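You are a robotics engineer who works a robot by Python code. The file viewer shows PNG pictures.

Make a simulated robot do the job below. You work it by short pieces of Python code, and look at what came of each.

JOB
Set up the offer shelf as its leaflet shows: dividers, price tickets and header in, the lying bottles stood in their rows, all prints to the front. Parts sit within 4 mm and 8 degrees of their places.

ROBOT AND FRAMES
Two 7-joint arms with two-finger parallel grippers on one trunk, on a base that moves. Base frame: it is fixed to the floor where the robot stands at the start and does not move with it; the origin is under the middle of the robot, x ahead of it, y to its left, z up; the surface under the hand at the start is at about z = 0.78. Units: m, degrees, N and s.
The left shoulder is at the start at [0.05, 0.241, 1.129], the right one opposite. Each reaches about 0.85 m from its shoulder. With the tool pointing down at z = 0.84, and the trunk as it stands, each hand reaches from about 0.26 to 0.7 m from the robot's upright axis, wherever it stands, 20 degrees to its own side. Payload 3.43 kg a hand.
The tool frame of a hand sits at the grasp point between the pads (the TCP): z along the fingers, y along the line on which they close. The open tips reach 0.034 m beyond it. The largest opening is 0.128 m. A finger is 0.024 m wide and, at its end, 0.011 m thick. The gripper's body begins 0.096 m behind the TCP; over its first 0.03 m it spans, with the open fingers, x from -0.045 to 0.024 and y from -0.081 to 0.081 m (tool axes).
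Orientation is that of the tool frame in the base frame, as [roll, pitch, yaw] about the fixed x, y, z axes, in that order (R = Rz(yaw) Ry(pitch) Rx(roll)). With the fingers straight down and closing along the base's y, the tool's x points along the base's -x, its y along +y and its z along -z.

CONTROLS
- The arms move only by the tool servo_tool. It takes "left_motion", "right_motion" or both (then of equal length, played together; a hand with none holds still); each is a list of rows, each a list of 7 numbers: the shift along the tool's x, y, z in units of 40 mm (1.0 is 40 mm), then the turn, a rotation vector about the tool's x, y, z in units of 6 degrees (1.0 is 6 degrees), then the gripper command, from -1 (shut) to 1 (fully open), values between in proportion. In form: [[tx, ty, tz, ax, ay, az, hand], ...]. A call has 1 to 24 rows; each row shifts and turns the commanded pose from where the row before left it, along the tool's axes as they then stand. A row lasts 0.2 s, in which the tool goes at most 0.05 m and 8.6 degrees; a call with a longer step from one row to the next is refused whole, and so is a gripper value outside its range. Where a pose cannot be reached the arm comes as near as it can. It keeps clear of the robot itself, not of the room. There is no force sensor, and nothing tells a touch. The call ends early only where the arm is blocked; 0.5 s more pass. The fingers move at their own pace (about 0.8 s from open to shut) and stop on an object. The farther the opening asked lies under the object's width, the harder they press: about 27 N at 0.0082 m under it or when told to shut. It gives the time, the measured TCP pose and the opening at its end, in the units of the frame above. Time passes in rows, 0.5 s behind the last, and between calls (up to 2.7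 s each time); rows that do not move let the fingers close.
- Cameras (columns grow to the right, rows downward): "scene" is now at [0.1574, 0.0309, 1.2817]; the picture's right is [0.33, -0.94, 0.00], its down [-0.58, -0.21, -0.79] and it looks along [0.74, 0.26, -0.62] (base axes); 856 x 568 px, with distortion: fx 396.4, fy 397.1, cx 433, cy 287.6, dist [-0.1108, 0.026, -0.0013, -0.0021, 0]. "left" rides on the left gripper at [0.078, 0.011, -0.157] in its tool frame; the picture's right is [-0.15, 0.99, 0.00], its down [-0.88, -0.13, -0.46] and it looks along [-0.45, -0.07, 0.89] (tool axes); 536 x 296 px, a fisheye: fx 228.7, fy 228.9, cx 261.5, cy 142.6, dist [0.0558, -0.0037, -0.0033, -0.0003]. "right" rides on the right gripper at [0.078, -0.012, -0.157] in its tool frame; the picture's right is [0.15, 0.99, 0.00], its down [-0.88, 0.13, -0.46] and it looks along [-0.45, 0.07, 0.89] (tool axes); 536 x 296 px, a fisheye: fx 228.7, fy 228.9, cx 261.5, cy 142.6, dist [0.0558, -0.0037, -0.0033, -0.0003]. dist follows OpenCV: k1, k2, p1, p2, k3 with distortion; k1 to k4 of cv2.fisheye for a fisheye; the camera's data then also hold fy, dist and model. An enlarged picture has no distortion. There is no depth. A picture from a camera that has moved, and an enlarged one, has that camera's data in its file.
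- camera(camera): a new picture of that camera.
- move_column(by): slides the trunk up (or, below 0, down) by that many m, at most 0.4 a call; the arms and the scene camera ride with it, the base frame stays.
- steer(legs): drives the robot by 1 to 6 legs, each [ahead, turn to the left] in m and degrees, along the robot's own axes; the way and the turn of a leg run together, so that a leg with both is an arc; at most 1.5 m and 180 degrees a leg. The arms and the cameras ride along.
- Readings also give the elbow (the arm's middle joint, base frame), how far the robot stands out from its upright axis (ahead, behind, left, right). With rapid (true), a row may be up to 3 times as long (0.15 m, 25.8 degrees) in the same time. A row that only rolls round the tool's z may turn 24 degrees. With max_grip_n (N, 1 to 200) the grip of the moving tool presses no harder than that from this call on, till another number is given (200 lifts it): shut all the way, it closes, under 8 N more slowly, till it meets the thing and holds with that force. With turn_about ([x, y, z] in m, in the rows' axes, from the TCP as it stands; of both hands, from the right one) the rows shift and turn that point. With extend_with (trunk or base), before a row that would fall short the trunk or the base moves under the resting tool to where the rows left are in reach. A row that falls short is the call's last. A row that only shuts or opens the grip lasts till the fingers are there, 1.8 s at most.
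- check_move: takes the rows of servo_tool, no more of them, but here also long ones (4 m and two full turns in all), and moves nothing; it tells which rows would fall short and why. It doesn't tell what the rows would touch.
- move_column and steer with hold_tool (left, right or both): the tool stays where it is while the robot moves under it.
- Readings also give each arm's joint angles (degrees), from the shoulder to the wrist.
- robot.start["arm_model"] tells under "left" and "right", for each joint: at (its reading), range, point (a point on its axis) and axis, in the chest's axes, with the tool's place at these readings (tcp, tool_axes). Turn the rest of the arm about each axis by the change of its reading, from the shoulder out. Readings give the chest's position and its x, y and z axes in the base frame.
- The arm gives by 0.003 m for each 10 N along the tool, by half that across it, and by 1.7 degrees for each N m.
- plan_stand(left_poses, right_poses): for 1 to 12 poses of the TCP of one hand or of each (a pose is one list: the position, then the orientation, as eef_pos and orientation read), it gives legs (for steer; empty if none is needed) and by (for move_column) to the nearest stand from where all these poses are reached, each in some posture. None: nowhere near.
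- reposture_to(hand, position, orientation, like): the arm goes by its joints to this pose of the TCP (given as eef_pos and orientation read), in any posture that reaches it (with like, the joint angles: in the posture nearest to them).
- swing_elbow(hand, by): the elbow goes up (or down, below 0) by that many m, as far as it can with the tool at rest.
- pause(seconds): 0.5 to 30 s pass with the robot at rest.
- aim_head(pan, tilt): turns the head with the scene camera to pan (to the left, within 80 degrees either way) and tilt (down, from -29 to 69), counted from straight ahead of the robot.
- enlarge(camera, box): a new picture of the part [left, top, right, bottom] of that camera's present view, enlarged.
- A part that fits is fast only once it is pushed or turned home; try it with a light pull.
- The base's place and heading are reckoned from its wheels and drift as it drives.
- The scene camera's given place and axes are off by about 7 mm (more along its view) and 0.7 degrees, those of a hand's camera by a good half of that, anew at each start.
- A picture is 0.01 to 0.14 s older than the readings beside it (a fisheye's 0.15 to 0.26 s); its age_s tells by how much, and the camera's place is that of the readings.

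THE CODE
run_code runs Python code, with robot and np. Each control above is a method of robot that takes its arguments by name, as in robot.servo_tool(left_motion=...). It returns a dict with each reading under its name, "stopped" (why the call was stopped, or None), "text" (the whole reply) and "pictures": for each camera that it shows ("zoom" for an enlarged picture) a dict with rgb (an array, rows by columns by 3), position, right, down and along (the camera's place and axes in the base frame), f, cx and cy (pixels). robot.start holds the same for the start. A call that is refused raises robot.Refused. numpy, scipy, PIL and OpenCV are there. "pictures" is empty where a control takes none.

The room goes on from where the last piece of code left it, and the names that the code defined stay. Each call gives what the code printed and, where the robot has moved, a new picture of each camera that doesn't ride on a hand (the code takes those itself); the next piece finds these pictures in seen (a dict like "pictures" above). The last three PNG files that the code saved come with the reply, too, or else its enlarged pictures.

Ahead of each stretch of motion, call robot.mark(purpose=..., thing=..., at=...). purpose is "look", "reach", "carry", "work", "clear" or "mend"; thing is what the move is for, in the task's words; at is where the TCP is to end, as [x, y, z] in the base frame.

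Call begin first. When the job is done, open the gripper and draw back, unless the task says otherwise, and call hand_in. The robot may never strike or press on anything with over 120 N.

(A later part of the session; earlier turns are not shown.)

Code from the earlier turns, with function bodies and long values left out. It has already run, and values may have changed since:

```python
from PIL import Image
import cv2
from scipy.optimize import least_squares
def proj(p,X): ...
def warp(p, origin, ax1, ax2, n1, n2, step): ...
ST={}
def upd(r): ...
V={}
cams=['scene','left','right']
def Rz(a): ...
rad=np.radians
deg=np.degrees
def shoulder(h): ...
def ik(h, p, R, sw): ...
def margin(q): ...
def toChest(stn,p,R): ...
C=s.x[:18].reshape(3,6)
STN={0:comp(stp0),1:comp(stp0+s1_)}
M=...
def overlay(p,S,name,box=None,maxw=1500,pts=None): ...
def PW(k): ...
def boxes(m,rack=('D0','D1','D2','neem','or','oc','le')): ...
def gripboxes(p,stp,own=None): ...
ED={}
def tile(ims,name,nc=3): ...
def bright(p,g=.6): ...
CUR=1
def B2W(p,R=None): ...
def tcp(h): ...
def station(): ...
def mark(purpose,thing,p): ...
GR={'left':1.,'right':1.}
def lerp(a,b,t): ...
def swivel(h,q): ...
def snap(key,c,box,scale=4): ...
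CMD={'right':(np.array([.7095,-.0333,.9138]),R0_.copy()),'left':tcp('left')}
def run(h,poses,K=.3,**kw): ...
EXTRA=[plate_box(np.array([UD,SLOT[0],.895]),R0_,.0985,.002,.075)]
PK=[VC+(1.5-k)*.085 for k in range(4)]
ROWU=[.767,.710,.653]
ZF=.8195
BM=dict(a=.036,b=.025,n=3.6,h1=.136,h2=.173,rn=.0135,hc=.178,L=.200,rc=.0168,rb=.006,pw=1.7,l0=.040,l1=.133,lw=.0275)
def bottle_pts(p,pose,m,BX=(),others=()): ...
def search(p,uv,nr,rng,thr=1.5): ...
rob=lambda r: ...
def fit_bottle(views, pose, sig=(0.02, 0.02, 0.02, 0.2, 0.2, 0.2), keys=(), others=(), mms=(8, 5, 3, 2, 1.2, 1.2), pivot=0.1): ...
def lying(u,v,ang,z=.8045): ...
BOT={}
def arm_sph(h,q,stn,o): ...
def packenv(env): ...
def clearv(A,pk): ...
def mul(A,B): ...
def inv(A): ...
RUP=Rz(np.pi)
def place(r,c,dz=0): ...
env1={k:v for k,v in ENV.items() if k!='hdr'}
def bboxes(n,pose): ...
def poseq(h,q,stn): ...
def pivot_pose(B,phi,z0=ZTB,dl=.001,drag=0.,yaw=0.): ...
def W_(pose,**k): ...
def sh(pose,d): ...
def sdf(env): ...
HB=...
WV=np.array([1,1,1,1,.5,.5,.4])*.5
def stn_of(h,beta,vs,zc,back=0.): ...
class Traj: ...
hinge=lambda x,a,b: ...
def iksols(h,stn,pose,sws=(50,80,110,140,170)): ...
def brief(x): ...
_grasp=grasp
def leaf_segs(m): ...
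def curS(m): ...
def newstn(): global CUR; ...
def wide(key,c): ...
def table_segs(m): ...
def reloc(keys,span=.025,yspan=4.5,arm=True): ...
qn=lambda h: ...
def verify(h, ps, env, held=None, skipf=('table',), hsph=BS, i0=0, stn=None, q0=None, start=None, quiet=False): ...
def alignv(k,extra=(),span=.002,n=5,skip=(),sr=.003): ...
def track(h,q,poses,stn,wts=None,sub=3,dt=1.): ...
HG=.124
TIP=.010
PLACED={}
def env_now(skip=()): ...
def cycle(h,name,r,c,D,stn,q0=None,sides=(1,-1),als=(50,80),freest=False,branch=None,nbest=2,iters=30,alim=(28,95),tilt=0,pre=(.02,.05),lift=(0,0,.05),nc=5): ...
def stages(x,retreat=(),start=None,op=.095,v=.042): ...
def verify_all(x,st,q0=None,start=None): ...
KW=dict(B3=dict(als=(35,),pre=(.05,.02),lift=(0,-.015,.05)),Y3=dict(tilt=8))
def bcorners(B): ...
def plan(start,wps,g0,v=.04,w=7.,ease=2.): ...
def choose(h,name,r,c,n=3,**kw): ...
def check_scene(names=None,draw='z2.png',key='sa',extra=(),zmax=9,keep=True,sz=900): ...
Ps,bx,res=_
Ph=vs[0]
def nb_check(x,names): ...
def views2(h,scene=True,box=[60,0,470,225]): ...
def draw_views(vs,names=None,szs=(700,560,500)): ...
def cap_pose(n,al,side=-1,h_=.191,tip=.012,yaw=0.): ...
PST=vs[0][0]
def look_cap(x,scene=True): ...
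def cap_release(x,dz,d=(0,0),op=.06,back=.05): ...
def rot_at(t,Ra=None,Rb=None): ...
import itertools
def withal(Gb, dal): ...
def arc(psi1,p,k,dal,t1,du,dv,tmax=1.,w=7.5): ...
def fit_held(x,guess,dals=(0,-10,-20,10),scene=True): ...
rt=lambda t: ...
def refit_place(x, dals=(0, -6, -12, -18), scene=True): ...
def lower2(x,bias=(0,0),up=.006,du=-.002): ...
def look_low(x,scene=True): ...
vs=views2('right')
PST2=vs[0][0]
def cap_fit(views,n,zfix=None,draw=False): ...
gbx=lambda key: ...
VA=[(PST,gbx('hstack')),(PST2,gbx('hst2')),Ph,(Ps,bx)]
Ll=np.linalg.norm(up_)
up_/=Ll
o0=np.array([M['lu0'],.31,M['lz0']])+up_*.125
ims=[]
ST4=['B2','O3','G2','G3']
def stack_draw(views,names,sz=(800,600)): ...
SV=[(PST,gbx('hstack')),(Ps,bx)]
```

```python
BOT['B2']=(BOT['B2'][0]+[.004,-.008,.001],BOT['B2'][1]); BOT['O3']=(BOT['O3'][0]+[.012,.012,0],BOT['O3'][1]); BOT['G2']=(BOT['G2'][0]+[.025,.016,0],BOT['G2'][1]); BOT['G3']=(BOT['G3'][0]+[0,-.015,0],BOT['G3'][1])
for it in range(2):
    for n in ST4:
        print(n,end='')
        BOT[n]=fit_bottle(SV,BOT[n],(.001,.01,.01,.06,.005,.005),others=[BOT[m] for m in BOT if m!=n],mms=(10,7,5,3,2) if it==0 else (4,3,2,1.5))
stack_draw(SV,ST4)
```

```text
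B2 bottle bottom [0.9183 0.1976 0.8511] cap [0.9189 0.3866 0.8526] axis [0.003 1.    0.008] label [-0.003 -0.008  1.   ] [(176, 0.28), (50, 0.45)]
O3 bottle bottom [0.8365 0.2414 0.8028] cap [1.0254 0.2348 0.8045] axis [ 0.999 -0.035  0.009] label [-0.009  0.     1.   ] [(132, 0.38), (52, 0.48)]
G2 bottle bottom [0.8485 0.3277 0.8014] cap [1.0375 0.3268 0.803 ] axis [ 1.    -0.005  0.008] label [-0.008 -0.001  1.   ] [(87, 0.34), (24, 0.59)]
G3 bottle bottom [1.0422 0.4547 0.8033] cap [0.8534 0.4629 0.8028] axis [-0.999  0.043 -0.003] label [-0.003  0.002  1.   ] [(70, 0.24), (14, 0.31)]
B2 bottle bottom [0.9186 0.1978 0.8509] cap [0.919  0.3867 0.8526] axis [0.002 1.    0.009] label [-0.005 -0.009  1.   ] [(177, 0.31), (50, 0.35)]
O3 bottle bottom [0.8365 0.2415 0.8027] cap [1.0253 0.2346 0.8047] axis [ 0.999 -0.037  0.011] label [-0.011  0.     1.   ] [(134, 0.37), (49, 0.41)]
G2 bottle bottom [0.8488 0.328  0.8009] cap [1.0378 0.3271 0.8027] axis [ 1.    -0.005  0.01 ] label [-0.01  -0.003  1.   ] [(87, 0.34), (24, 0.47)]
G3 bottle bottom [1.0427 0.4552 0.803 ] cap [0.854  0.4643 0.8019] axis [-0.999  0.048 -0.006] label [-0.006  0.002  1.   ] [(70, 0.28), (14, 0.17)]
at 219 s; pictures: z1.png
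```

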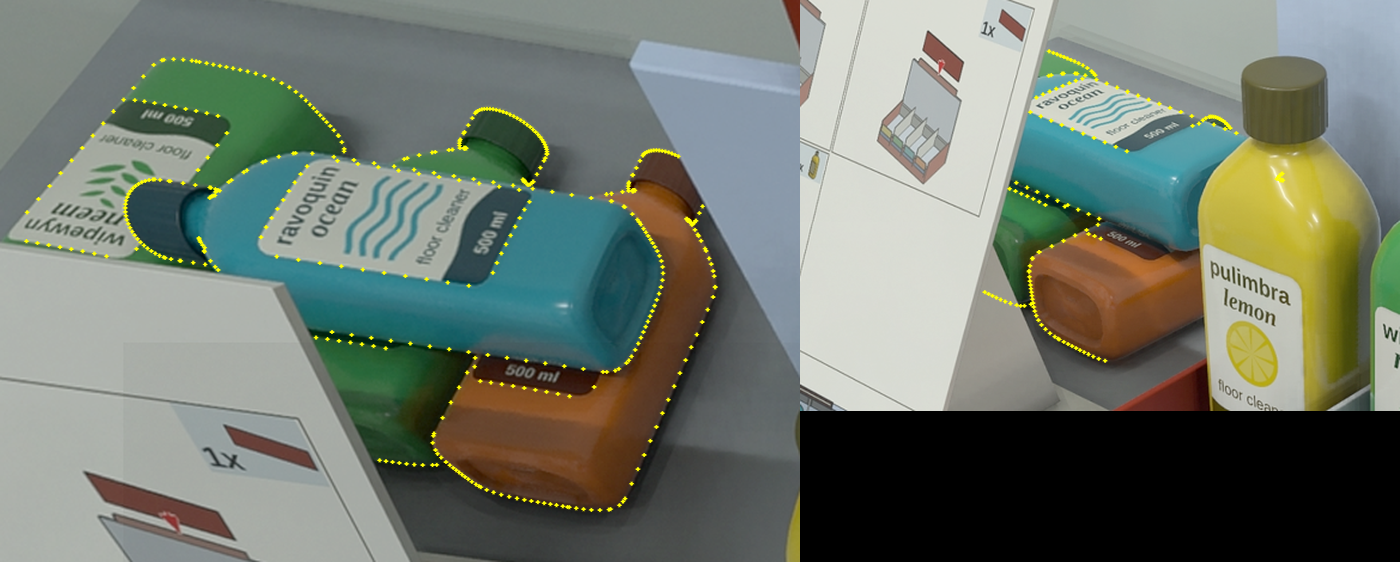

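```python
for n,z in (('O3',.8045),('G2',.8045),('G3',.8045),('B2',.8535)):
    B=BOT[n]; ax=B[1][:,2]; BOT[n]=lying(B[0][0]-.002,B[0][1]-.002,deg(np.arctan2(ax[1],ax[0])),z)
print({n:(BOT[n][0].round(3),BOT[n][1][:,2].round(2),BOT[n][1][:,0].round(2)) for n in ST4})
print([ (k,ST[k]) for k in ST if k not in('text','arm_model') and 'joint' not in k]); print(shoulder('left'))
import time
save=dict(BOT); order=[('B2',1,2),('G3',1,1),('O2',1,3),('O3',2,3),('G2',2,1)]; FR={}
for name,r_,c_ in order:
    t0=time.time(); Dn=sdf(env_now((name,)))
    o=cycle('left',name,r_,c_,Dn,stn_of('left',-70,.4,1.18),None,freest=True,alim=(28,110),als=(60,85),nbest=2,branch=-1); FR[name]=o
    for x in o[:2]: brief(x); print('       stn',np.round(x['sp']['stn'],3))
    BOT[name]=place(r_,c_); print(round(time.time()-t0))
BOT.update(save)
```

```text
{'B2': (array([0.917, 0.196, 0.854]), array([0., 1., 0.]), array([0., 0., 1.])), 'O3': (array([0.834, 0.24 , 0.804]), array([ 1.  , -0.04,  0.  ]), array([0., 0., 1.])), 'G2': (array([0.847, 0.326, 0.804]), array([ 1., -0.,  0.]), array([0., 0., 1.])), 'G3': (array([1.041, 0.453, 0.804]), array([-1.  ,  0.05,  0.  ]), array([0., 0., 1.]))}
[('stopped', None), ('time_s', 218.8), ('left_eef_pos', [0.0448, -0.2796, 1.235]), ('left_orientation', [-179.8, 0.0, -59.3]), ('left_opening', 0.128), ('left_elbow', [-0.0562, -0.5254, 1.3296]), ('right_eef_pos', [0.55, 0.2884, 1.0322]), ('right_orientation', [179.3, -45.9, 29.1]), ('right_opening', 0.0855), ('right_elbow', [0.6068, -0.0114, 1.2218]), ('trunk travel left (down, up)', [-0.338, 0.063]), ('robot x, y, heading', [0.4363, -0.4822, 120.7]), ('stands out', [0.675, 0.28, 0.511, 0.522]), ('chest position', [0.4359, -0.4807, 1.1647]), ('chest axes', [[-0.5088, 0.8609, 0.0], [-0.8609, -0.5088, 0.0], [0.0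, 0.0001, 1.0]]), ('head pan, tilt', [-52.0, 42.1]), ('stopped in row 20 (right hand)', 'the arm was blocked; the commanded pose is now the measured one')]
[0.05   0.2412 0.    ]
   B2 2.19 side 1 al 64 [1.2  0.42 1.17 0.05] {'clr': (0.02, 9, 26), 'slf': 0.175, 'lim': 20, 'q4': 26, 'key': 0.08, 'nul': 1} [95, 88, -120, 40, 137, -69, 98] [87, 3, -126, 26, 57, -80, 105]
       stn [  0.093   0.375 -68.508   1.167]
   B2 2.46 side 1 al 70 [1.5  0.4  1.23 0.06] {'clr': (0.02, 9, 27), 'slf': 0.211, 'lim': 16, 'q4': 28, 'key': 0.1, 'nul': 1} [137, 112, -127, 36, 94, -77, 103] [79, 20, -125, 28, 50, -81, 115]
       stn [  0.095   0.428 -85.873   1.228]
9
   G3 2.87 side 1 al 79 [1.17 0.48 1.23 0.03] {'clr': (0.013, 9, 27), 'slf': 0.149, 'lim': 11, 'q4': 22, 'key': 0.14, 'nul': 3} [90, 91, -127, 63, 102, -48, -145] [73, -3, -127, 22, 38, -85, 118]
       stn [  0.111   0.428 -67.18    1.228]
   G3 3.22 side -1 al 85 [1.34 0.47 1.2  0.07] {'clr': (0.013, 9, 27), 'slf': 0.177, 'lim': 11, 'q4': 22, 'key': 0.12, 'nul': 3} [76, 91, -120, 42, 124, -58, 17] [74, 8, -127, 22, 36, -85, -61]
       stn [  0.08    0.464 -76.925   1.204]
7
   O2 2.27 side 1 al 64 [ 1.46  0.34  1.2  -0.  ] {'clr': (0.014, 9, 26), 'slf': 0.192, 'lim': 14, 'q4': 22, 'key': 0.11, 'nul': 1} [68, 84, -107, 46, 144, -46, 117] [81, 11, -113, 22, 46, -85, 107]
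       stn [  0.153   0.363 -83.668   1.197]
   O2 2.43 side 1 al 62 [ 1.45  0.34  1.22 -0.  ] {'clr': (0.014, 9, 26), 'slf': 0.189, 'lim': 12, 'q4': 22, 'key': 0.16, 'nul': 1} [43, 81, -81, 43, 144, -46, 114] [77, 11, -99, 22, 33, -85, 106]
       stn [  0.152   0.356 -82.88    1.219]
9
   O3 4.85 side 1 al 85 [ 1.34  0.33  1.16 -0.  ] {'clr': (0.017, 1, 1), 'slf': 0.137, 'lim': 10, 'q4': 21, 'key': 0.34, 'nul': 5} [85, 77, -124, 25, 127, -78, 18] [78, -4, -130, 21, 42, -96, 115]
       stn [  0.146   0.328 -76.785   1.158]
   O3 5.11 side 1 al 95 [1.03 0.24 1.23 0.02] {'clr': (0.007, 1, 2), 'slf': 0.048, 'lim': 10, 'q4': 22, 'key': 0.28, 'nul': 7} [51, 65, -55, 22, 84, -70, 10] [37, -6, -44, 47, -72, -96, 100]
       stn [  0.12    0.158 -59.026   1.229]
7
   G2 5.25 side 1 al 90 [ 1.45  0.5   1.15 -0.  ] {'clr': (0.012, 1, 1), 'slf': 0.162, 'lim': 10, 'q4': 20, 'key': 0.45, 'nul': 6} [87, 76, -123, 25, 123, -75, 28] [77, 0, -132, 20, 41, -97, 116]
       stn [  0.153   0.523 -82.839   1.149]
   G2 6.16 side 1 al 88 [ 1.54  0.5   1.16 -0.  ] {'clr': (0.013, 1, 1), 'slf': 0.174, 'lim': 10, 'q4': 21, 'key': 0.41, 'nul': 6} [80, 79, -121, 22, 129, -76, 25] [78, 5, -134, 21, 45, -97, 117]
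       stn [  0.162   0.545 -88.31    1.157]
6
at 219 s; pictures: none, as the robot has not moved
```

```python
for n in ('B2','G3','O2','O3','G2'): KW[n]=dict(alim=(28,105),als=(60,85),branch=-1)
def seqtest2(h,stns,q,order):
    save=dict(BOT); line=[]; xs=[]
    for (name,r_,c_),stn_ in zip(order,stns):
        o=cycle(h,name,r_,c_,sdf(env_now((name,))),stn_,q,**KW.get(name,{})); x=o[0]; q=x['Q'][-1]; BOT[name]=place(r_,c_); xs.append(x)
        line.append('%s %.1f s%d a%d lim%d q4 %d clr %.3f key %.2f'%(name,x['cost'],x['side'],deg(x['par'][0]),x['info']['lim'],x['info']['q4'],x['info']['clr'][0],x['info']['key']))
    BOT.update(save); print(np.round(stns[0],3),'\n   '+'\n   '.join(line)); return xs
t0=time.time()
for b,vs_,zc in ((-80,.35,1.19),(-88,.35,1.17),(-72,.35,1.19)):
    s_=stn_of('left',b,vs_,zc); xs=seqtest2('left',[s_]*5,qn('left'),order); print(round(time.time()-t0))
```

```text
[  0.149   0.357 -80.      1.19 ] 
   B2 6.5 s1 a54 lim12 q4 34 clr 0.006 key 0.35
   G3 14.7 s1 a70 lim8 q4 86 clr 0.003 key 0.69
   O2 5.8 s1 a61 lim13 q4 20 clr 0.014 key 0.43
   O3 12.4 s1 a83 lim11 q4 17 clr 0.020 key 1.70
   G2 12.7 s-1 a104 lim8 q4 66 clr 0.015 key 0.43
25
[  0.16    0.392 -88.      1.17 ] 
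   B2 5.9 s1 a55 lim11 q4 33 clr 0.019 key 0.12
   G3 23.5 s-1 a69 lim6 q4 21 clr 0.003 key 0.98
   O2 5.2 s-1 a65 lim15 q4 21 clr 0.014 key 0.27
   O3 8.8 s-1 a82 lim10 q4 18 clr 0.021 key 1.23
   G2 37.7 s1 a80 lim2 q4 21 clr -0.003 key 1.36
51
[  0.142   0.323 -72.      1.19 ] 
   B2 4.2 s1 a58 lim13 q4 48 clr 0.018 key 0.11
   G3 13.0 s1 a71 lim9 q4 83 clr 0.001 key 0.50
   O2 6.3 s-1 a61 lim15 q4 20 clr 0.008 key 0.47
   O3 14.9 s-1 a85 lim10 q4 17 clr 0.016 key 1.88
   G2 31.2 s1 a83 lim3 q4 18 clr 0.017 key 1.32
73
at 219 s; pictures: none, as the robot has not moved
```

```python
def stat(h,stn_,pose,env,o=.085,branch=-1,lm=9):
    pk=packenv(env); best=(-9,None,None)
    for sw in range(40,200,10):
        for q in ik(h,*toChest(stn_,*pose),sw):
            if margin(q)<lm or q[3]<20 or q[5]*branch<0: continue
            A,sc_=arm_sph(h,q,stn_,o); d=clearv(A[44:],pk); v_=min(d.min(),sc_-.02)
            if v_>best[0]: best=(v_,pk[0][d.argmin()],q,sw)
    return best
save=dict(BOT)
for n,r_,c_ in order[:3]: BOT[n]=place(r_,c_)
for name,r_,c_ in order[3:]:
    env=env_now((name,)); print(name)
    for zc in (1.16,1.225):
      for al in (85,95,105):
        line=''
        for vs_ in (.25,.33,.42,.5):
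            s_=stn_of('left',-85,vs_,zc); Gb=_grasp('body',al,1,0,HG,TIP)
            a=stat('left',s_,mul(BOT[name],Gb),env); b=max((stat('left',s_,mul(place(r_,c_),_grasp('body',al,sd,0,HG,TIP)),env,.072) for sd in (1,)),key=lambda x:x[0])
            f=lambda a:'   --      ' if a[1] is None else '%3d %-5s%3d'%(a[0]*1e3,a[1][:5],a[2][3])
            line+=' |%s /%s'%(f(a),f(b))
        print(zc,al,line)
    BOT[name]=place(r_,c_)
BOT.update(save); print(env1['leaf'],env1['leaffoot'],env1['rackD'],env1['rackT'],HB.round(3))
```

```text
O3
1.16 85  | 44 leaf  38 /   --       | 37 leaf  32 / 48 rackT 20 |   --       /   --       |   --       /   --      
1.16 95  | 61 leaf  61 /   --       | 59 leaf  58 /   --       | 48 leaf  47 /   --       |  9 leaf  23 /   --      
1.16 105  | 43 leaf  76 /   --       | 43 leaf  74 /   --       | 41 leaf  65 /   --       | 16 leaf  51 /   --      
1.225 85  | 46 leaf  25 /   --       |   --       /   --       |   --       /   --       |   --       /   --      
1.225 95  | 68 leaf  54 / 15 rackT 43 | 66 leaf  51 /   --       | 47 leaf  38 /   --       |   --       /   --      
1.225 105  | 48 leaf  70 /-14 rackT 22 | 49 leaf  68 /   --       | 44 leaf  58 /   --       | 27 leaf  42 /   --      
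G2
1.16 85  |  9 leaf  22 /   --       | 31 leaf  27 /   --       |   --       /   --       |   --       / 40 rackD 20
1.16 95  | 51 leaf  53 /   --       | 60 leaf  56 /   --       | 57 leaf  52 /   --       | 47 leaf  42 /   --      
1.16 105  | 45 leaf  70 /   --       | 49 leaf  72 /   --       | 48 leaf  69 /   --       | 43 leaf  62 /   --      
1.225 85  |   --       /   --       |   --       /   --       |   --       /   --       |   --       /   --      
1.225 95  | 59 leaf  46 /   --       | 67 leaf  48 /   --       | 61 leaf  44 /  7 rackD 43 | 44 leaf  31 /   --      
1.225 105  | 55 leaf  64 /   --       | 54 leaf  66 /   --       | 55 leaf  63 /-22 rackD 22 | 35 leaf  55 /   --      
(array([[ 0.5031,  0.    , -0.8642],
       [ 0.    ,  1.    ,  0.    ],
       [ 0.8642,  0.    ,  0.5031]]), array([0.6868, 0.331 , 0.914 ]), array([0.1502, 0.2104, 0.002 ])) (array([[1., 0., 0.],
       [0., 1., 0.],
       [0., 0., 1.]]), array([0.705, 0.335, 0.785]), array([0.095, 0.213, 0.005])) (array([[1., 0., 0.],
       [0., 1., 0.],
       [0., 0., 1.]]), array([ 0.4875, -0.0225,  0.794 ]), array([0.0475, 0.1025, 0.014 ])) (array([[1., 0., 0.],
       [0., 1., 0.],
       [0., 0., 1.]]), array([ 0.4875, -0.2225,  0.79  ]), array([0.0375, 0.0825, 0.01  ])) [[-0.032 -0.069 -0.108  0.014]
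 [-0.032  0.    -0.108  0.014]
 [-0.032  0.069 -0.108  0.014]
 [ 0.011 -0.069 -0.108  0.014]
 [ 0.011  0.    -0.108  0.014]
 [ 0.011  0.069 -0.108  0.014]
 [-0.005 -0.072 -0.14   0.034]
 [-0.005 -0.025 -0.14   0.034]
 [-0.005  0.025 -0.14   0.034]
 [-0.005  0.072 -0.14   0.034]
 [ 0.082  0.    -0.165  0.03 ]
 [ 0.05   0.    -0.19   0.028]
 [-0.05   0.    -0.17   0.025]
 [ 0.     0.    -0.18   0.047]
 [ 0.     0.    -0.236  0.058]]
at 219 s; pictures: none, as the robot has not moved
```

```python
save=dict(BOT); f=lambda a:'    --      ' if a[1] is None else '%3d %-5s%3d'%(a[0]*1e3,a[1][:5],a[2][3])
VS=(.28,.34,.40,.46); zc=1.2
for name,r_,c_ in order:
    env=env_now((name,)); print(name,'pick | place, vs',VS)
    for al in (50,65,80,95):
        Gb=_grasp('body',al,1,0,HG,TIP); G2=_grasp('body',al,-1,0,HG,TIP); l1=l2=''
        for vs_ in VS:
            s_=stn_of('left',-80,vs_,zc)
            a=max((stat('left',s_,mul(BOT[name],G),env) for G in (Gb,G2)),key=lambda x:x[0]); b=max((stat('left',s_,mul(place(r_,c_,.03),G),env,.072) for G in (Gb,G2)),key=lambda x:x[0])
            l1+=f(a)+' '; l2+=f(b)+' '
        print(' ',al,l1,'|',l2)
    BOT[name]=place(r_,c_)
BOT.update(save)
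```

```text
B2 pick | place, vs (0.28, 0.34, 0.4, 0.46)
  50   3 leaf  43  48 leaf  53  53 leaf  59  55 leaf  62  | 108 Y3c   90 108 Y3c   71 108 Y3c   46     --       
  65  59 leaf  57  59 leaf  62  59 leaf  65  59 leaf  65  | 112 div2  89 112 div2  70 112 div2  45     --       
  80  55 leaf  64  55 leaf  67  55 leaf  66  55 leaf  64  |     --        75 tick  65  75 tick  36     --       
  95  54 leaf  67  54 leaf  66  54 leaf  63  54 leaf  57  |  41 tick  74  41 tick  53     --           --       
G3 pick | place, vs (0.28, 0.34, 0.4, 0.46)
  50 -50 leaf  93 -50 leaf  99 -50 leaf 102 -50 leaf 104  |  78 Y3c  110  78 Y3c   96  78 Y3c   80  78 Y3c   58 
  65 -16 leaf  84 -14 leaf  90 -14 leaf  93 -14 leaf  94  |     --        86 Y3c   95  86 Y3c   79  86 Y3c   57 
  80  31 leaf  67  40 leaf  73  37 leaf  77  39 leaf  78  |     --           --        75 tick  73  75 tick  50 
  95  35 leaf  38  50 leaf  47  56 leaf  52  59 leaf  54  |     --           --        37 rackD 63  37 rackD 35 
O2 pick | place, vs (0.28, 0.34, 0.4, 0.46)
  50 -14 leaf  51 -14 leaf  46 -19 leaf  37     --        |  78 B2c   62  78 B2c   29     --           --       
  65  29 leaf  50  24 leaf  42   6 leaf  26     --        |  87 B2c   61  87 B2c   27     --           --       
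  80  20 back  42  20 back  25     --           --        |  75 tick  55     --           --           --       
  95     --           --           --           --        |  41 tick  41     --           --           --       
O3 pick | place, vs (0.28, 0.34, 0.4, 0.46)
  50     --           --           --           --        | 129 O2c   66 129 O2c   36     --           --       
  65     --           --           --           --        | 136 div2  63 136 div2  31     --           --       
  80     --           --           --           --        | 104 div2  56     --           --           --       
  95  63 leaf  55  60 leaf  51  42 leaf  43  30 leaf  28  |  81 div2  43     --           --           --       
G2 pick | place, vs (0.28, 0.34, 0.4, 0.46)
  50     --           --           --           --        | 108 O3c  114 108 O3c   99 108 O3c   83 108 O3c   62 
  65     --           --           --           --        |     --           --       114 O3    80 114 O3    59 
  80     --           --           --           --        |     --           --           --       104 div0  52 
  95  60 leaf  49  62 leaf  49  60 leaf  47  42 leaf  40  |     --           --           --        73 rackD 37
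at 219 s; pictures: none, as the robot has not moved
```

```python
def cycle2(h,name,r,c,D,stn,q0,sides=(1,-1),a0=(95,55),alim=(60,105),alim2=(45,70),branch=-1,nbest=2,iters=30,pre=(.02,.05),nc=5,lift=(0,0,.05),**kw):
    # as cycle, but the bottle is tipped up on its foot in a light grip before the lift
    B=BOT[name]; out=[]; ig=6; ip=ig+1; ie=ip+nc+2; N=ie+5
    for side in sides:
        def spec(par,side=side):
            a1,a2,e=deg(par[0]),deg(par[1]),deg(par[2]); G1=_grasp('body',a1,side,0,HG,TIP); Gb=_grasp('body',a2,side,0,HG,TIP); Gw=mul(B,G1); P=mul(place(r,c),Gb); Tp=mul(pivot_pose(B,e,dl=0),Gb)
            pres=[hinge(par[0],rad(alim[0]),rad(alim[1]))*20,hinge(par[1],rad(alim2[0]),rad(alim2[1]))*20,hinge(par[2],rad(20),rad(48))*20,hinge(par[2]-par[0]+par[1],rad(-10),rad(20))*20]
            k=lambda T,w=60:(T[0],T[1],w,w/5)
            keys={ig-1:k(sh(Gw,-Gw[1][:,2]*pre[0]+[0,0,pre[1]])),ig:k(Gw,150),ip:k(Tp,100),ip+1:k(sh(Tp,lift)),ie:k(sh(P,(-.06,0,.115)),20),ie+1:k(sh(P,(-.04 if r<2 else -.015,0,.092))),ie+2:k(sh(P,(0,0,.07))),ie+3:k(P,150),ie+4:k(sh(P,(-.04,0,.06)))}
            return dict(stn=stn,keys=keys,held=inv(Gb),pres=np.array(pres),Gb=Gb,G1=G1)
        seg=np.arange(N-1); T=Traj(h,N,spec,D,(seg<ig-1)|((seg>ip)&(seg<ie)),(seg>ip)&(seg<=ie),.09,q0,[(b,0,ig-1) for b in bboxes(name,B).values()]); ini=[]
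        par=rad(np.array([a0[0],a0[1],a0[0]-a0[1]],float)); sp=spec(par)
        for qa in iksols(h,stn,sp['keys'][ig][:2]):
            if qa[5]*branch<0: continue
            for qb in iksols(h,stn,sp['keys'][ie+2][:2]):
                if qb[5]*branch<0: continue
                ini.append(((np.abs(qa-qb)*WV).sum()+3*max(0,10-margin(qa))+3*max(0,10-margin(qb))+(np.abs(qa-q0)*WV).sum(),qa,qb))
        ini.sort(key=lambda x:x[0]); used=[]
        for sc_,qa,qb in ini:
            if any(np.abs(qa-a).max()<50 and np.abs(qb-b).max()<50 for a,b in used): continue
            used.append((qa,qb)); Q=np.array([q0+(qa-q0)*min(1,i/(ig-1)) if i<=ip+1 else qa+(qb-qa)*min(1,(i-ip-1)/(ie-ip-1)) for i in range(N)])
            x=T.solve(Q,par,iters); x.update(side=side,ig=ig,ip=ip,ie=ie,h=h,name=name,rc=(r,c),tilt=0); out.append(x)
            if len(used)>=nbest: break
    out.sort(key=lambda x:x['cost']); return out
PIV={'G3':dict(a0=(88,58)),'O3':dict(a0=(97,55)),'G2':dict(a0=(97,52))}
def seq3(stn_,q,order,show=False):
    save=dict(BOT); line=[]; xs=[]
    for name,r_,c_ in order:
        Dn=sdf(env_now((name,)))
        o=cycle2('left',name,r_,c_,Dn,stn_,q,**PIV[name]) if name in PIV else cycle('left',name,r_,c_,Dn,stn_,q,**dict(KW[name],als=(60,)))
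        x=o[0]; q=x['Q'][-1]; BOT[name]=place(r_,c_); xs.append(x)
        line.append('%s %.1f s%d %s lim%d q4 %d clr %s key %.2f nul %d %s %s'%(name,x['cost'],x['side'],deg(x['par']).round(),x['info']['lim'],x['info']['q4'],x['info']['clr'],x['info']['key'],x['info']['nul'],x['Q'][x['ig']].round().astype(int).tolist(),x['Q'][-2].round().astype(int).tolist()))
    BOT.update(save); print(np.round(stn_,3),'\n   '+'\n   '.join(line)); return xs
XS={}
for s_ in ((.14,.33,-80,1.2),(.14,.30,-72,1.2),(.14,.33,-80,1.165)):
    XS[s_]=seq3(s_,qn('left'),order)
```

```text
[  0.14   0.33 -80.     1.2 ] 
   B2 5.1 s1 [55.] lim12 q4 31 clr (0.016, 5, 3) key 0.12 nul 6 [100, 120, -120, 52, 136, -68, 88] [100, 33, -129, 75, 60, -91, 128]
   G3 6.2 s-1 [95. 45. 45.] lim12 q4 26 clr (0.014, 14, 27) key 0.17 nul 6 [106, 115, -125, 42, 101, -76, 5] [109, 51, -130, 99, 62, -91, -50]
   O2 4.4 s-1 [68.] lim14 q4 34 clr (0.014, 13, 26) key 0.11 nul 8 [80, 77, -123, 39, 147, -51, -64] [85, 12, -128, 34, 54, -87, -64]
   O3 4.2 s-1 [99. 48. 41.] lim13 q4 38 clr (0.018, 14, 26) key 0.10 nul 7 [106, 96, -134, 57, 98, -58, -141] [90, 18, -113, 45, 61, -90, -68]
   G2 5.2 s-1 [99. 45. 47.] lim11 q4 43 clr (0.018, 14, 26) key 0.14 nul 7 [109, 107, -129, 55, 93, -61, -150] [111, 44, -131, 102, 68, -93, -42]
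[  0.14   0.3  -72.     1.2 ] 
   B2 4.5 s-1 [59.] lim12 q4 35 clr (0.016, 5, 3) key 0.16 nul 9 [110, 113, -121, 54, 124, -70, -85] [98, 23, -129, 73, 58, -92, -51]
   G3 6.6 s-1 [93. 45. 45.] lim14 q4 32 clr (0.014, 14, 27) key 0.16 nul 9 [111, 109, -130, 46, 100, -74, 7] [108, 42, -129, 97, 63, -89, -50]
   O2 4.4 s-1 [66.] lim16 q4 31 clr (0.014, 13, 26) key 0.09 nul 10 [80, 70, -121, 39, 147, -50, -66] [85, 3, -128, 31, 56, -85, -66]
   O3 5.4 s-1 [103.  45.  48.] lim13 q4 42 clr (0.018, 14, 26) key 0.14 nul 6 [100, 89, -131, 63, 95, -53, -135] [93, 8, -121, 42, 72, -85, -70]
   G2 5.6 s-1 [101.  45.  46.] lim11 q4 42 clr (0.018, 14, 26) key 0.08 nul 9 [110, 99, -136, 58, 96, -57, -147] [110, 35, -131, 101, 69, -91, -42]
[  0.14    0.33  -80.      1.165] 
   B2 5.9 s1 [57.] lim11 q4 24 clr (0.016, 5, 3) key 0.16 nul 8 [90, 121, -111, 57, 136, -68, 92] [104, 33, -131, 77, 61, -93, 127]
   G3 7.1 s-1 [92. 45. 40.] lim10 q4 52 clr (0.012, 5, 2) key 0.24 nul 18 [92, 118, -114, 52, 103, -74, 9] [114, 52, -130, 100, 64, -94, -53]
   O2 7.0 s1 [70.] lim13 q4 39 clr (0.013, 5, 2) key 0.14 nul 9 [93, 80, -129, 43, 136, -55, 123] [89, 13, -128, 39, 53, -90, 116]
   O3 4.0 s1 [89. 45. 33.] lim16 q4 28 clr (0.018, 14, 26) key 0.12 nul 2 [93, 85, -128, 35, 121, -72, 22] [98, 18, -121, 47, 72, -89, 110]
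   G2 5.5 s1 [89. 45. 34.] lim10 q4 22 clr (0.018, 14, 26) key 0.12 nul 10 [101, 94, -134, 33, 118, -73, 15] [116, 44, -132, 104, 71, -95, 136]
at 219 s; pictures: none, as the robot has not moved
```

```python
h='right'; stn=station(); G=Rz(rad(stn[2])); c=[]
for x_,y_,z_,lean in itertools.product((.34,.38),(-.24,-.30),(1.05,1.09),(0,15)):
    p=np.r_[stn[:2],0]+G@[x_,y_,z_]; zt=G@np.array([0,-np.sin(rad(lean)),-np.cos(rad(lean))]); xt=G@np.array([0,-np.cos(rad(lean)),np.sin(rad(lean))]); R=np.stack([xt,np.cross(zt,xt),zt],1)
    mid=lerp(CMD[h],(p,R),.4); ps=plan(CMD[h],[W_((mid[0]+[-.025,0,0],mid[1]),b=.1),W_((p,R))],GR[h],.042,7.5); Qs=np.array([qn(h)]+[q for q,e in track(h,qn(h),ps,stn,sub=2)])
    c.append((round(min(margin(q) for q in Qs)),round(margin(Qs[-1])),round(np.abs(np.diff(Qs,axis=0)).max()),len(ps),(x_,y_,z_,lean),Qs[-1].round().astype(int).tolist(),ps))
c.sort(key=lambda x:(-x[0],-x[1]))
for x in c[:6]: print(x[:6])
verify(h,c[0][6],env_now())
```

```text
(9, 20, 9, 11, (0.38, -0.24, 1.05, 0), [119, 57, -101, 117, -70, 95, 150])
(9, 16, 9, 10, (0.38, -0.3, 1.05, 0), [121, 66, -102, 116, -72, 99, 140])
(8, 17, 10, 11, (0.34, -0.24, 1.05, 0), [122, 61, -101, 126, -67, 95, 155])
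(8, 15, 11, 10, (0.34, -0.3, 1.05, 0), [124, 71, -103, 124, -70, 100, 144])
(7, 16, 8, 11, (0.38, -0.24, 1.09, 0), [124, 55, -100, 114, -65, 99, 149])
(7, 12, 9, 10, (0.38, -0.3, 1.09, 0), [126, 64, -102, 113, -68, 103, 140])
 check 11 rows {'f:Y3c': (0.047, 0), 'f:Y3': (0.053, 0), 'f:Y2': (0.097, 0), 'f:G1c': (0.098, 0), 'f:Y2c': (0.098, 0), 'f:G1': (0.099, 0)} {'err': 0.0, 'lim': 11.761, 'q4': 52.888, 'slf': 0.156} end q [129, 55, -113, 117, -66, 89, 148]
at 219 s; pictures: none, as the robot has not moved
```

```python
ps=c[0][6]; mark('clear','yellow bottle',ps[-1][0]); run('right',ps)
mark('reach','blue bottle',BOT['B2'][0]+BOT['B2'][1][:,2]*HG)
r=upd(robot.move_column(by=1.212-ST['chest position'][2])); s0=station(); print(s0,ST['stands out'])
tgt=np.array([.14,.335]); d=tgt-s0[:2]; L=np.linalg.norm(d); turn=2*(deg(np.arctan2(d[1],d[0]))-s0[2]); print(L,turn)
assert abs(turn)<4
r=upd(robot.steer(legs=[[float(L),float(turn)]])); print(r['stopped']); newstn(); print(station())
```

```text
right t 221.6 p [ 0.3884 -0.2246  1.0499] z [ 0.011 -0.001 -1.   ] x [0.999 0.052 0.01 ] open 0.0855 q [118, 56, -100, 117, -70, 96, 150] sw 96 chest z 1.1649 stopped None
   rows 11 err mm [ 1.9 -0.9 -0.1] deg [-0.07 -0.6   0.22]
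[ 0.1663 -0.6146 92.786   1.2132] [0.446, 0.28, 0.512, 0.553]
0.9499268718090847 -2.3934271123661404
None
[ 0.1263  0.3623 92.1108  1.2141]
at 228 s; pictures: scene
```

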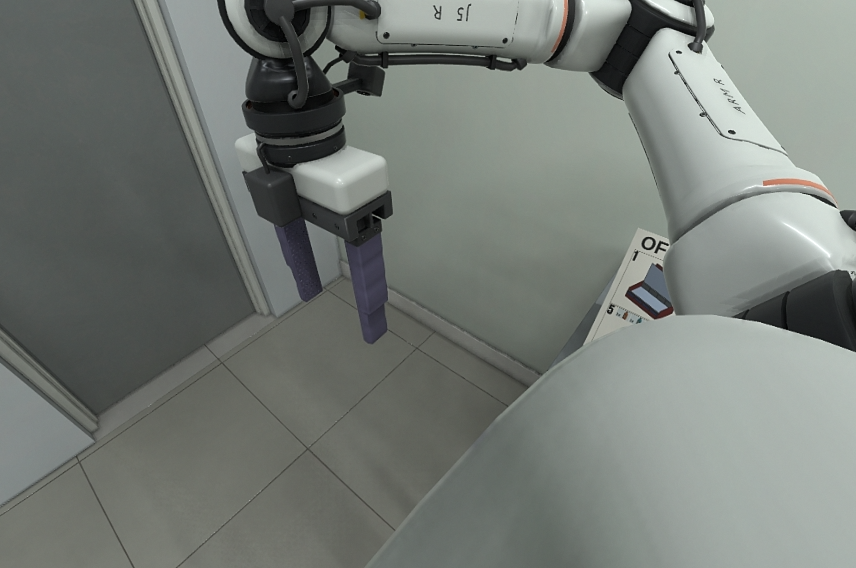

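```python
wide('ha','right'); wide('hb','left'); snap('sa','scene',[500,200,700,400],4)
S=curS(M); print([k for k in S if k[:2] in('lf','tb','ta','te')], list(table_segs(M)))
S2={**S,**table_segs(M),**leaf_segs(M)}
ims=[overlay(bright(PW(k),.8),S2,None,None,sz) for k,sz in (('ha',700),('sa',400))]
Image.fromarray(np.hstack([np.pad(i,((0,max(j.shape[0] for j in ims)-i.shape[0]),(0,0),(0,0))) for i in ims])).save('z1.png')
```

```text
['lfT', 'lfB', 'lfL', 'lfR', 'te0', 'te1', 'te2', 'te3'] ['te0', 'te1', 'te2', 'te3', 'tL', 'tL2']
at 228 s; pictures: z1.png
```

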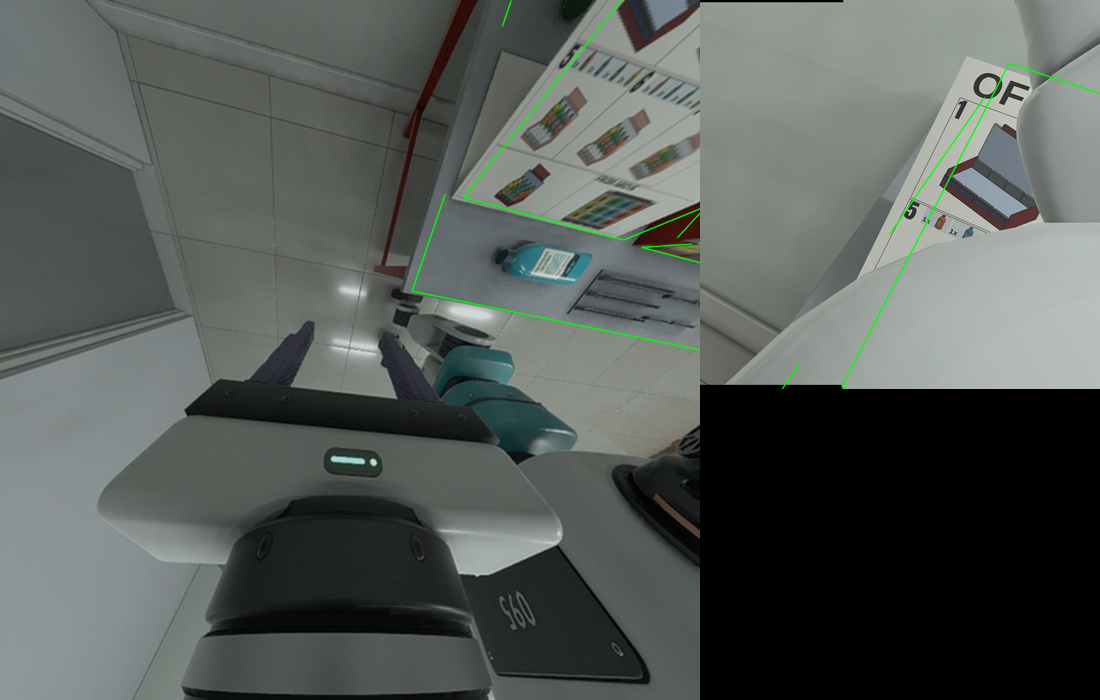

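```python
snap('hc','right',[200,0,536,170],3)
reloc(['hc','sa'],.035,1.5,arm=True)
p=PW('hc'); s0=station(); S3=dict(S2)
for rr,zz in ((.28,0.),(.23,.78)):
    for a_ in range(-130,20,10): S3['c%g_%d'%(rr,a_)]=[(s0[0]+rr*np.cos(rad(s0[2]+b_)),s0[1]+rr*np.sin(rad(s0[2]+b_)),zz) for b_ in (a_,a_+7)]
overlay(bright(p,.7),S3,'z1.png',None,1100)
```

```text
hc n 108 med 0.28 e [ 0.1  0.  -0.3 -2.5  2.5  1.2]
  sa n 11 med 0.15 e [-0.1 -0.  -0.1 -0.8  0.8 -1.2]
 reloc shift mm [  5.2 -18.7] deg -0.83 station [ 0.1315  0.3436 91.2758  1.2141]
at 228 s; pictures: z1.png
```

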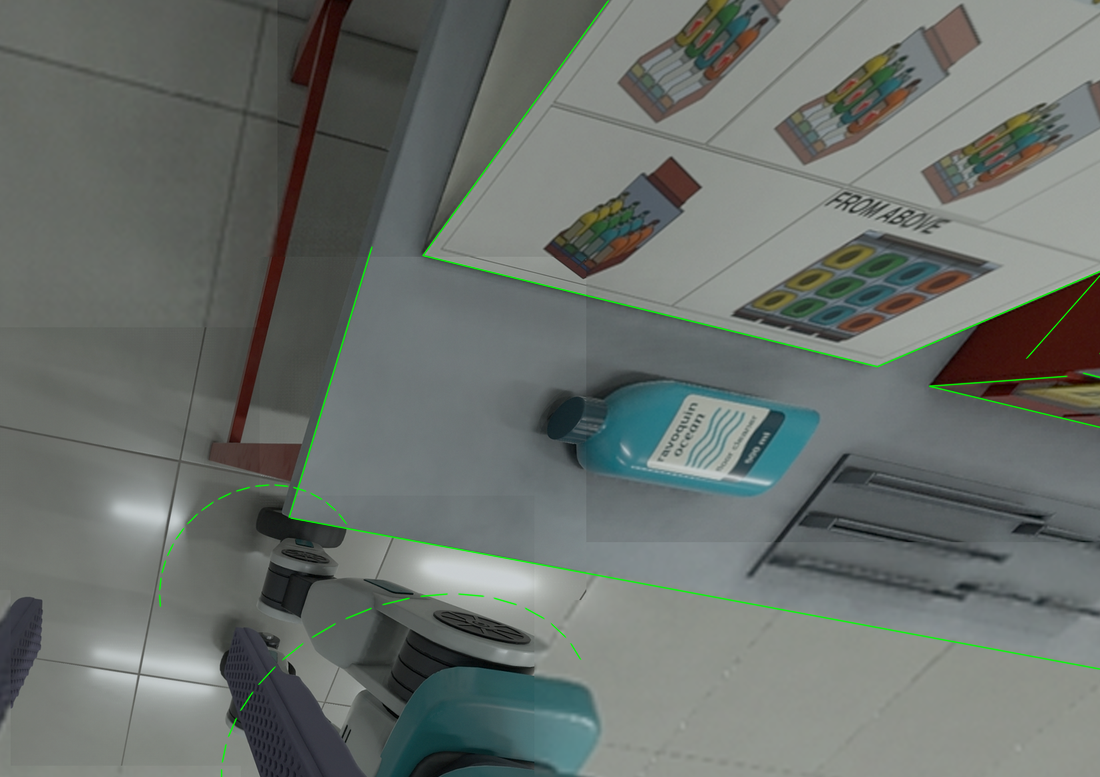

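```python
r=upd(robot.steer(legs=[[0,-169.3]])); print(r['stopped']); newstn(); print(station())
r=upd(robot.aim_head(pan=47,tilt=40))
# odometry over-reads turns: start from the turn asked
s1=station(); c_=B2W(ST['chest position'])[:2]; a_=rad(-80-s1[2]); STN[CUR][:2]=Rz(a_)[:2,:2]@(STN[CUR][:2]-c_)+c_; STN[CUR][2]+=a_; print(station())
snap('sa','scene',[150,80,750,440],3)
reloc(['sa'],.03,4.5,arm=False)
overlay(PW('sa'),curS(M),'z1.png',None,1100)
```

```text
None
[  0.1314   0.3441 -86.6939   1.2141]
[  0.1315   0.3441 -80.       1.2141]
  sa n 401 med 0.23 e [ 0.  -0.   0.2 -0.3  0.6 -0. ]
 reloc shift mm [ 0.  -2.8] deg -0.36 station [  0.1316   0.3414 -80.3593   1.2141]
at 237 s; pictures: scene, z1.png
```

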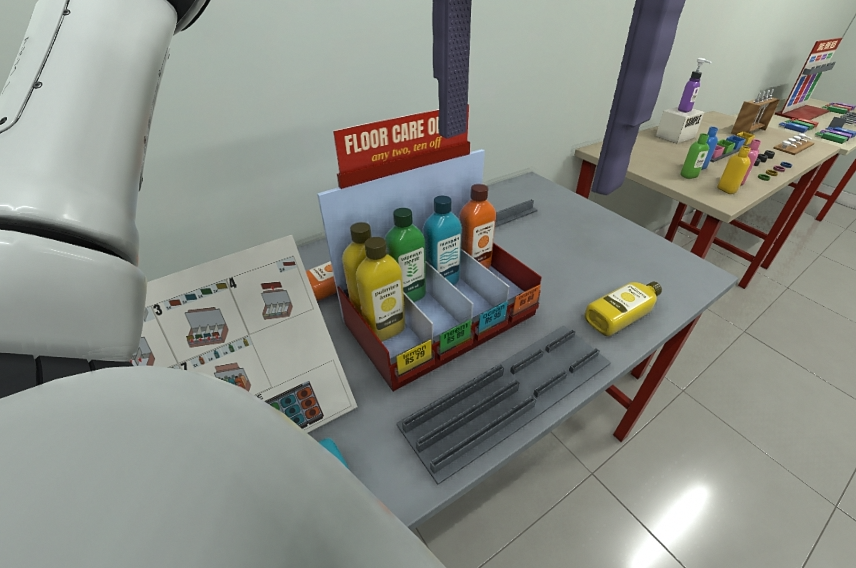

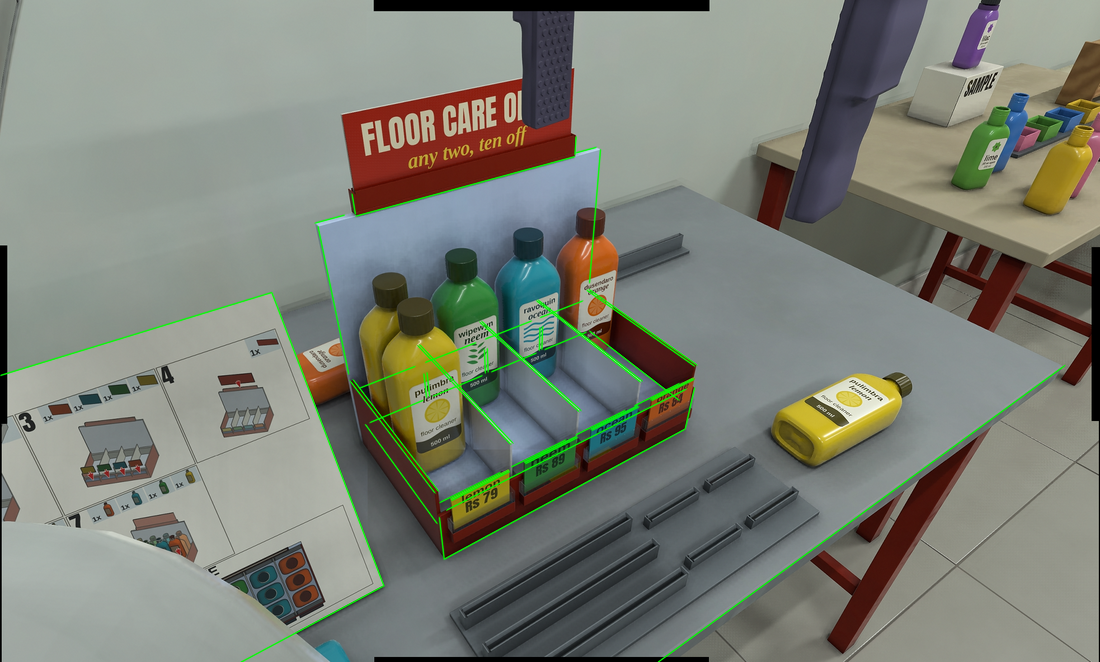

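```python
PsL,bxL,res=check_scene(keep=False,draw=None)
for n in ('Y2','Y3','G1','B3','O1'): print(n,cap_fit([(PsL,bxL),vs[1]]+([(Ps,bx)] if n=='Y2' else []),n),cap_fit([(PsL,bxL)],n,ZF-.0007))
snap('ha','left',[0,0,536,200],2); Pl=alignv('ha',span=.004,n=9); print(list(ED['ha']))
overlay(bright(Pl,.8),{k:curS(M)[k] for k in ED['ha']},'z1.png',None,1000)
print(C,cams)
```

```text
sa shift mm [-0.5 -0.1  0.6] deg [-0.    0.04  0.02] n 269 med 0.13
   G1 off mm [-0.2  1.5 -0.3] yaw -0.0 (175, 0.38)]
   B3 off mm [-1.1  2.1 -0.3] yaw -0.0 (166, 0.39)]
   Y2 off mm [-4.9  0.5  0.3] yaw 1.2 (96, 0.57)]
   O1 off mm [-0.2 -1.5 -0.3] yaw -0.9 (168, 0.4)]
   Y3 off mm [-2.2  0.6  0. ] yaw 1.0 (197, 0.45)]
Y2 (array([-3. , -0.2, -0.6]), [41, 43]) (array([-2.8, -0.3, -0.7]), [41])
Y3 (array([-1.3,  0.1, -0.7]), [41, 41]) (array([-0.8,  0. , -0.7]), [41])
G1 (array([ 2.2,  0.1, -1.7]), [41]) (array([ 0.5,  1. , -0.7]), [41])
B3 (array([-3.8,  3.7,  1.4]), [41]) (array([-0.4,  1.2, -0.7]), [41])
O1 (array([-1.1, -0.8,  0.3]), [43]) (array([ 0.6, -2.3, -0.7]), [43])
   ha shift mm [-1.2 -0.8 -1.7] deg [ 0.08  0.   -0.  ] n 299 med 0.26
['fbot', 'ftopin', 'fvL', 'stoL', 'stiL', 'bwvL', 'hvL', 'bwtL', 'stoR', 'stiR', 'flR', 'hbot', 'fbt0', 'fbt1', 'fbt2', 'fbt3', 'lfT', 'lfB', 'lfR', 'te0', 'te1', 'te2']
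[[-0.0044  0.0002  0.007   0.0021  0.0036  0.0085]
 [-0.0028  0.0011  0.0038 -0.0015  0.0046 -0.0046]
 [ 0.0031  0.0001 -0.0029 -0.0084 -0.0019  0.0018]] ['scene', 'left', 'right']
at 237 s; pictures: z1.png
```

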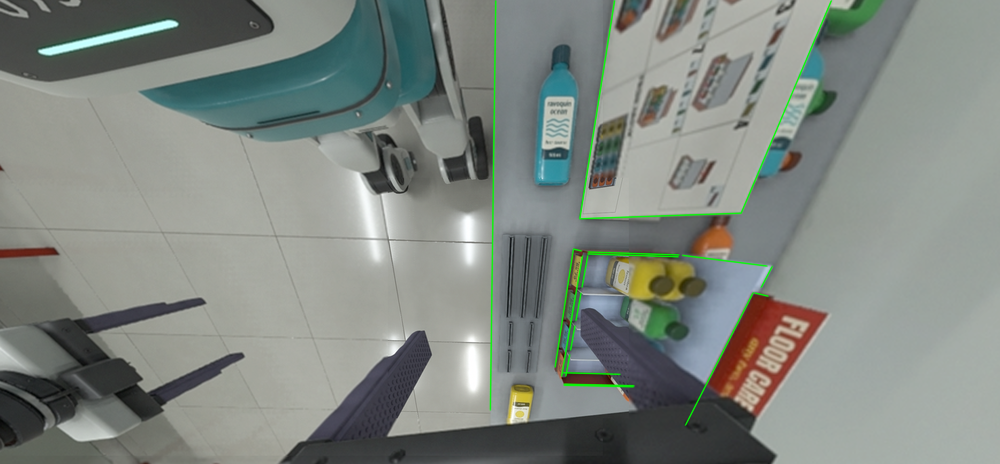

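```python
for n,d in (('Y2',(-2.8,-.1)),('Y3',(-1.1,.1)),('G1',(.5,1.)),('B3',(-.4,1.2)),('O1',(.6,-2.3))): BOT[n]=sh(place(*PLACED[n]),(d[0]/1e3,d[1]/1e3,0))
h='left'; CMD[h]=tcp(h); stn=station(); GR_rel=GR[h]; print(CMD[h][0],qn(h),swivel(h,qn(h)))
o=choose(h,'B2',1,2,n=4)
def show_plan(x,op=.095):
    print(np.array([poseq(x['h'],q,x['sp']['stn'])[0] for q in x['Q']]).round(2).tolist()); print([round(swivel(x['h'],q)) for q in x['Q']],x['Q'][:,6].round().astype(int).tolist())
    verify_all(x,stages(x,op=op))
for x in o[:2]: show_plan(x)
```

```text
[0.4265 0.0118 1.282 ] [ 135.8   45.4  -93.7   94.4  126.5 -115.1   56.4] 93.3393336807997
   B2 5.39 side 1 al 55 [] {'clr': (0.017, 5, 3), 'slf': 0.209, 'lim': 14, 'q4': 29, 'key': 0.13, 'nul': 5} [106, 118, -125, 47, 136, -68, 86] [97, 32, -128, 70, 59, -88, 126]
   B2 5.41 side -1 al 60 [] {'clr': (0.016, 12, 23), 'slf': 0.198, 'lim': 12, 'q4': 36, 'key': 0.12, 'nul': 7} [111, 120, -119, 51, 120, -70, -86] [96, 30, -130, 70, 57, -91, -52]
   B2 6.17 side -1 al 63 [] {'clr': (0.016, 5, 2), 'slf': 0.143, 'lim': 10, 'q4': 43, 'key': 0.23, 'nul': 10} [116, 121, -116, 53, 109, -73, -80] [93, 30, -128, 69, 53, -93, -51]
   B2 6.23 side -1 al 91 [] {'clr': (0.02, 13, 27), 'slf': 0.115, 'lim': 11, 'q4': 51, 'key': 0.14, 'nul': 16} [87, 106, -111, 60, 102, -71, -58] [39, 10, -25, 51, -68, -93, -85]
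[[0.43, 0.01, 1.28], [0.55, -0.01, 1.22], [0.7, 0.05, 1.17], [0.83, 0.14, 1.12], [0.89, 0.24, 1.02], [0.92, 0.34, 0.94], [0.92, 0.33, 0.87], [0.92, 0.33, 0.92], [0.95, 0.21, 0.95], [0.96, 0.11, 1.05], [0.93, 0.04, 1.17], [0.88, -0.03, 1.3], [0.76, -0.15, 1.32], [0.61, -0.16, 1.07], [0.65, -0.16, 1.05], [0.69, -0.16, 1.03], [0.69, -0.16, 0.96], [0.65, -0.16, 1.02]]
[93, 73, 72, 73, 85, 103, 107, 104, 108, 90, 81, 87, 110, 119, 120, 121, 123, 120] [56, 46, 40, 49, 66, 91, 86, 91, 74, 77, 87, 105, 126, 126, 123, 121, 126, 126]
 check 28 rows {'f:B2': (0.032, 27), 'f:hin': (0.033, 14), 'f:leaf': (0.034, 17), 'leaf': (0.039, 21), 'f:B2c': (0.049, 27), 'f:back': (0.067, 15)} {'err': 0.0, 'lim': 0.753, 'q4': 52.487, 'slf': 0.196} end q [108, 123, -104, 52, 116, -80, 97]
 check 5 rows {'leaf': (0.006, 4), 'f:G2': (0.011, 4), 'f:G2c': (0.032, 4), 'f:O3': (0.039, 4), 'f:O3c': (0.062, 4), 'f:leaffoot': (0.079, 4)} {'err': 0.0, 'lim': 25.077, 'q4': 47.079, 'slf': 0.292} end q [113, 120, -121, 47, 125, -71, 89]
 check 33 rows {'h:hin': (0.004, 23), 'h:div1': (0.021, 32), 'h:div2': (0.021, 32), 'h:back': (0.031, 12), 'h:B3c': (0.031, 27), 'h:holder': (0.034, 13)} {'err': 0.0, 'lim': 15.014, 'q4': 31.252, 'slf': 0.235} end q [109, 31, -128, 78, 65, -97, 124]
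 check 8 rows {'h:div1': (0.004, 3), 'h:div2': (0.004, 3), 'h:B3': (0.005, 4), 'h:B3c': (0.014, 3), 'f:B3': (0.018, 5), 'f:G1': (0.02, 5)} {'err': 0.0, 'lim': 17.49, 'q4': 70.374, 'slf': 0.24} end q [95, 34, -124, 70, 56, -91, 125]
[[0.43, 0.01, 1.28], [0.54, -0.01, 1.18], [0.66, 0.06, 1.1], [0.85, 0.13, 1.01], [0.89, 0.21, 0.97], [0.92, 0.34, 0.94], [0.92, 0.33, 0.87], [0.92, 0.33, 0.92], [0.95, 0.19, 0.96], [0.96, 0.08, 1.05], [0.95, -0.02, 1.15], [0.93, -0.15, 1.21], [0.81, -0.29, 1.23], [0.61, -0.17, 1.06], [0.65, -0.16, 1.05], [0.69, -0.16, 1.03], [0.69, -0.16, 0.96], [0.65, -0.16, 1.02]]
[93, 78, 78, 92, 95, 92, 96, 93, 96, 89, 93, 103, 113, 121, 121, 122, 124, 121] [56, 35, 13, -26, -61, -81, -86, -81, -90, -90, -98, -98, -83, -53, -55, -57, -52, -52]
 check 22 rows {'f:leaf': (0.019, 13), 'f:B2': (0.026, 19), 'f:back': (0.028, 11), 'f:Y3c': (0.032, 9), 'f:Y2c': (0.035, 10), 'f:Y2': (0.039, 11)} {'err': 0.0, 'lim': 0.868, 'q4': 44.606, 'slf': 0.196} end q [115, 123, -101, 55, 103, -84, -78]
 check 5 rows {'leaf': (0.004, 4), 'f:G2': (0.011, 4), 'f:G2c': (0.032, 4), 'f:O3': (0.038, 4), 'f:O3c': (0.062, 4), 'f:leaffoot': (0.08, 4)} {'err': 0.0, 'lim': 24.48, 'q4': 50.456, 'slf': 0.291} end q [119, 122, -117, 50, 110, -74, -84]
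 check 34 rows {'f:hin': (0.001, 24), 'h:O1c': (0.002, 26), 'h:back': (0.009, 24), 'h:hin': (0.011, 25), 'h:div1': (0.021, 33), 'h:div2': (0.021, 33)} {'err': 0.0, 'lim': 13.681, 'q4': 37.04, 'slf': 0.231} end q [107, 30, -128, 78, 62, -100, -54]
 check 8 rows {'h:div1': (0.004, 3), 'h:div2': (0.004, 3), 'h:B3': (0.005, 4), 'h:B3c': (0.014, 3), 'f:B3': (0.019, 7), 'f:G1': (0.021, 7)} {'err': 0.0, 'lim': 15.535, 'q4': 69.699, 'slf': 0.238} end q [93, 32, -124, 70, 53, -93, -53]
at 237 s; pictures: none, as the robot has not moved
```

```python
def swtab(h,pose,env,stn=None,o=.085,branch=-1):
    stn=station() if stn is None else stn; pk=packenv(env); out=[]
    for sw in range(80,190,10):
        c=[q for q in ik(h,*toChest(stn,*pose),sw) if q[5]*branch>0 and margin(q)>0]
        if c:
            q=max(c,key=margin); A,_=arm_sph(h,q,stn,o); d=clearv(A[44:],pk); out.append('%d:%d/m%d q1 %d'%(sw,d.min()*1e3,margin(q),q[0]))
    return out
env=env_now(('B2',))
for al in (55,65,75,85):
    for sd in (1,-1): print(al,sd,swtab(h,mul(BOT['B2'],_grasp('body',al,sd,0,HG,TIP)),env))
```

```text
55 1 ['80:-8/m24 q1 123', '90:0/m25 q1 117', '100:9/m23 q1 110', '110:18/m20 q1 103', '120:26/m13 q1 96', '130:33/m2 q1 88', '170:49/m10 q1 47', '180:50/m21 q1 28']
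55 -1 ['80:-8/m24 q1 123', '90:0/m25 q1 117', '100:9/m23 q1 110', '110:18/m20 q1 103', '120:26/m13 q1 96', '130:33/m2 q1 88', '170:49/m10 q1 47', '180:50/m21 q1 28']
65 1 ['80:7/m25 q1 121', '90:17/m27 q1 113', '100:28/m28 q1 105', '110:38/m27 q1 96', '120:47/m24 q1 87', '130:53/m13 q1 77', '140:59/m2 q1 65', '170:59/m1 q1 20', '180:59/m13 q1 2']
65 -1 ['80:7/m25 q1 121', '90:17/m27 q1 113', '100:28/m28 q1 105', '110:38/m27 q1 96', '120:47/m24 q1 87', '130:53/m13 q1 77', '140:57/m2 q1 65', '170:57/m1 q1 20', '180:57/m13 q1 2']
75 1 ['80:18/m28 q1 121', '90:29/m30 q1 112', '100:41/m31 q1 102', '110:52/m32 q1 92', '120:56/m34 q1 80', '130:56/m26 q1 67', '140:56/m14 q1 52', '150:56/m2 q1 37', '180:56/m3 q1 -12']
75 -1 ['80:18/m28 q1 121', '90:29/m30 q1 112', '100:41/m31 q1 102', '110:52/m32 q1 92', '120:55/m34 q1 80', '130:55/m26 q1 67', '140:55/m14 q1 52', '150:55/m2 q1 37', '180:55/m3 q1 -12']
85 1 ['80:25/m28 q1 124', '90:36/m29 q1 114', '100:48/m31 q1 102', '110:54/m35 q1 89', '120:54/m39 q1 74', '130:54/m37 q1 57', '140:54/m27 q1 39', '150:54/m15 q1 21', '160:54/m3 q1 4']
85 -1 ['80:25/m28 q1 124', '90:36/m29 q1 114', '100:48/m31 q1 102', '110:54/m35 q1 89', '120:54/m39 q1 74', '130:54/m37 q1 57', '140:54/m27 q1 39', '150:54/m15 q1 21', '160:54/m3 q1 4']
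at 237 s; pictures: none, as the robot has not moved
```

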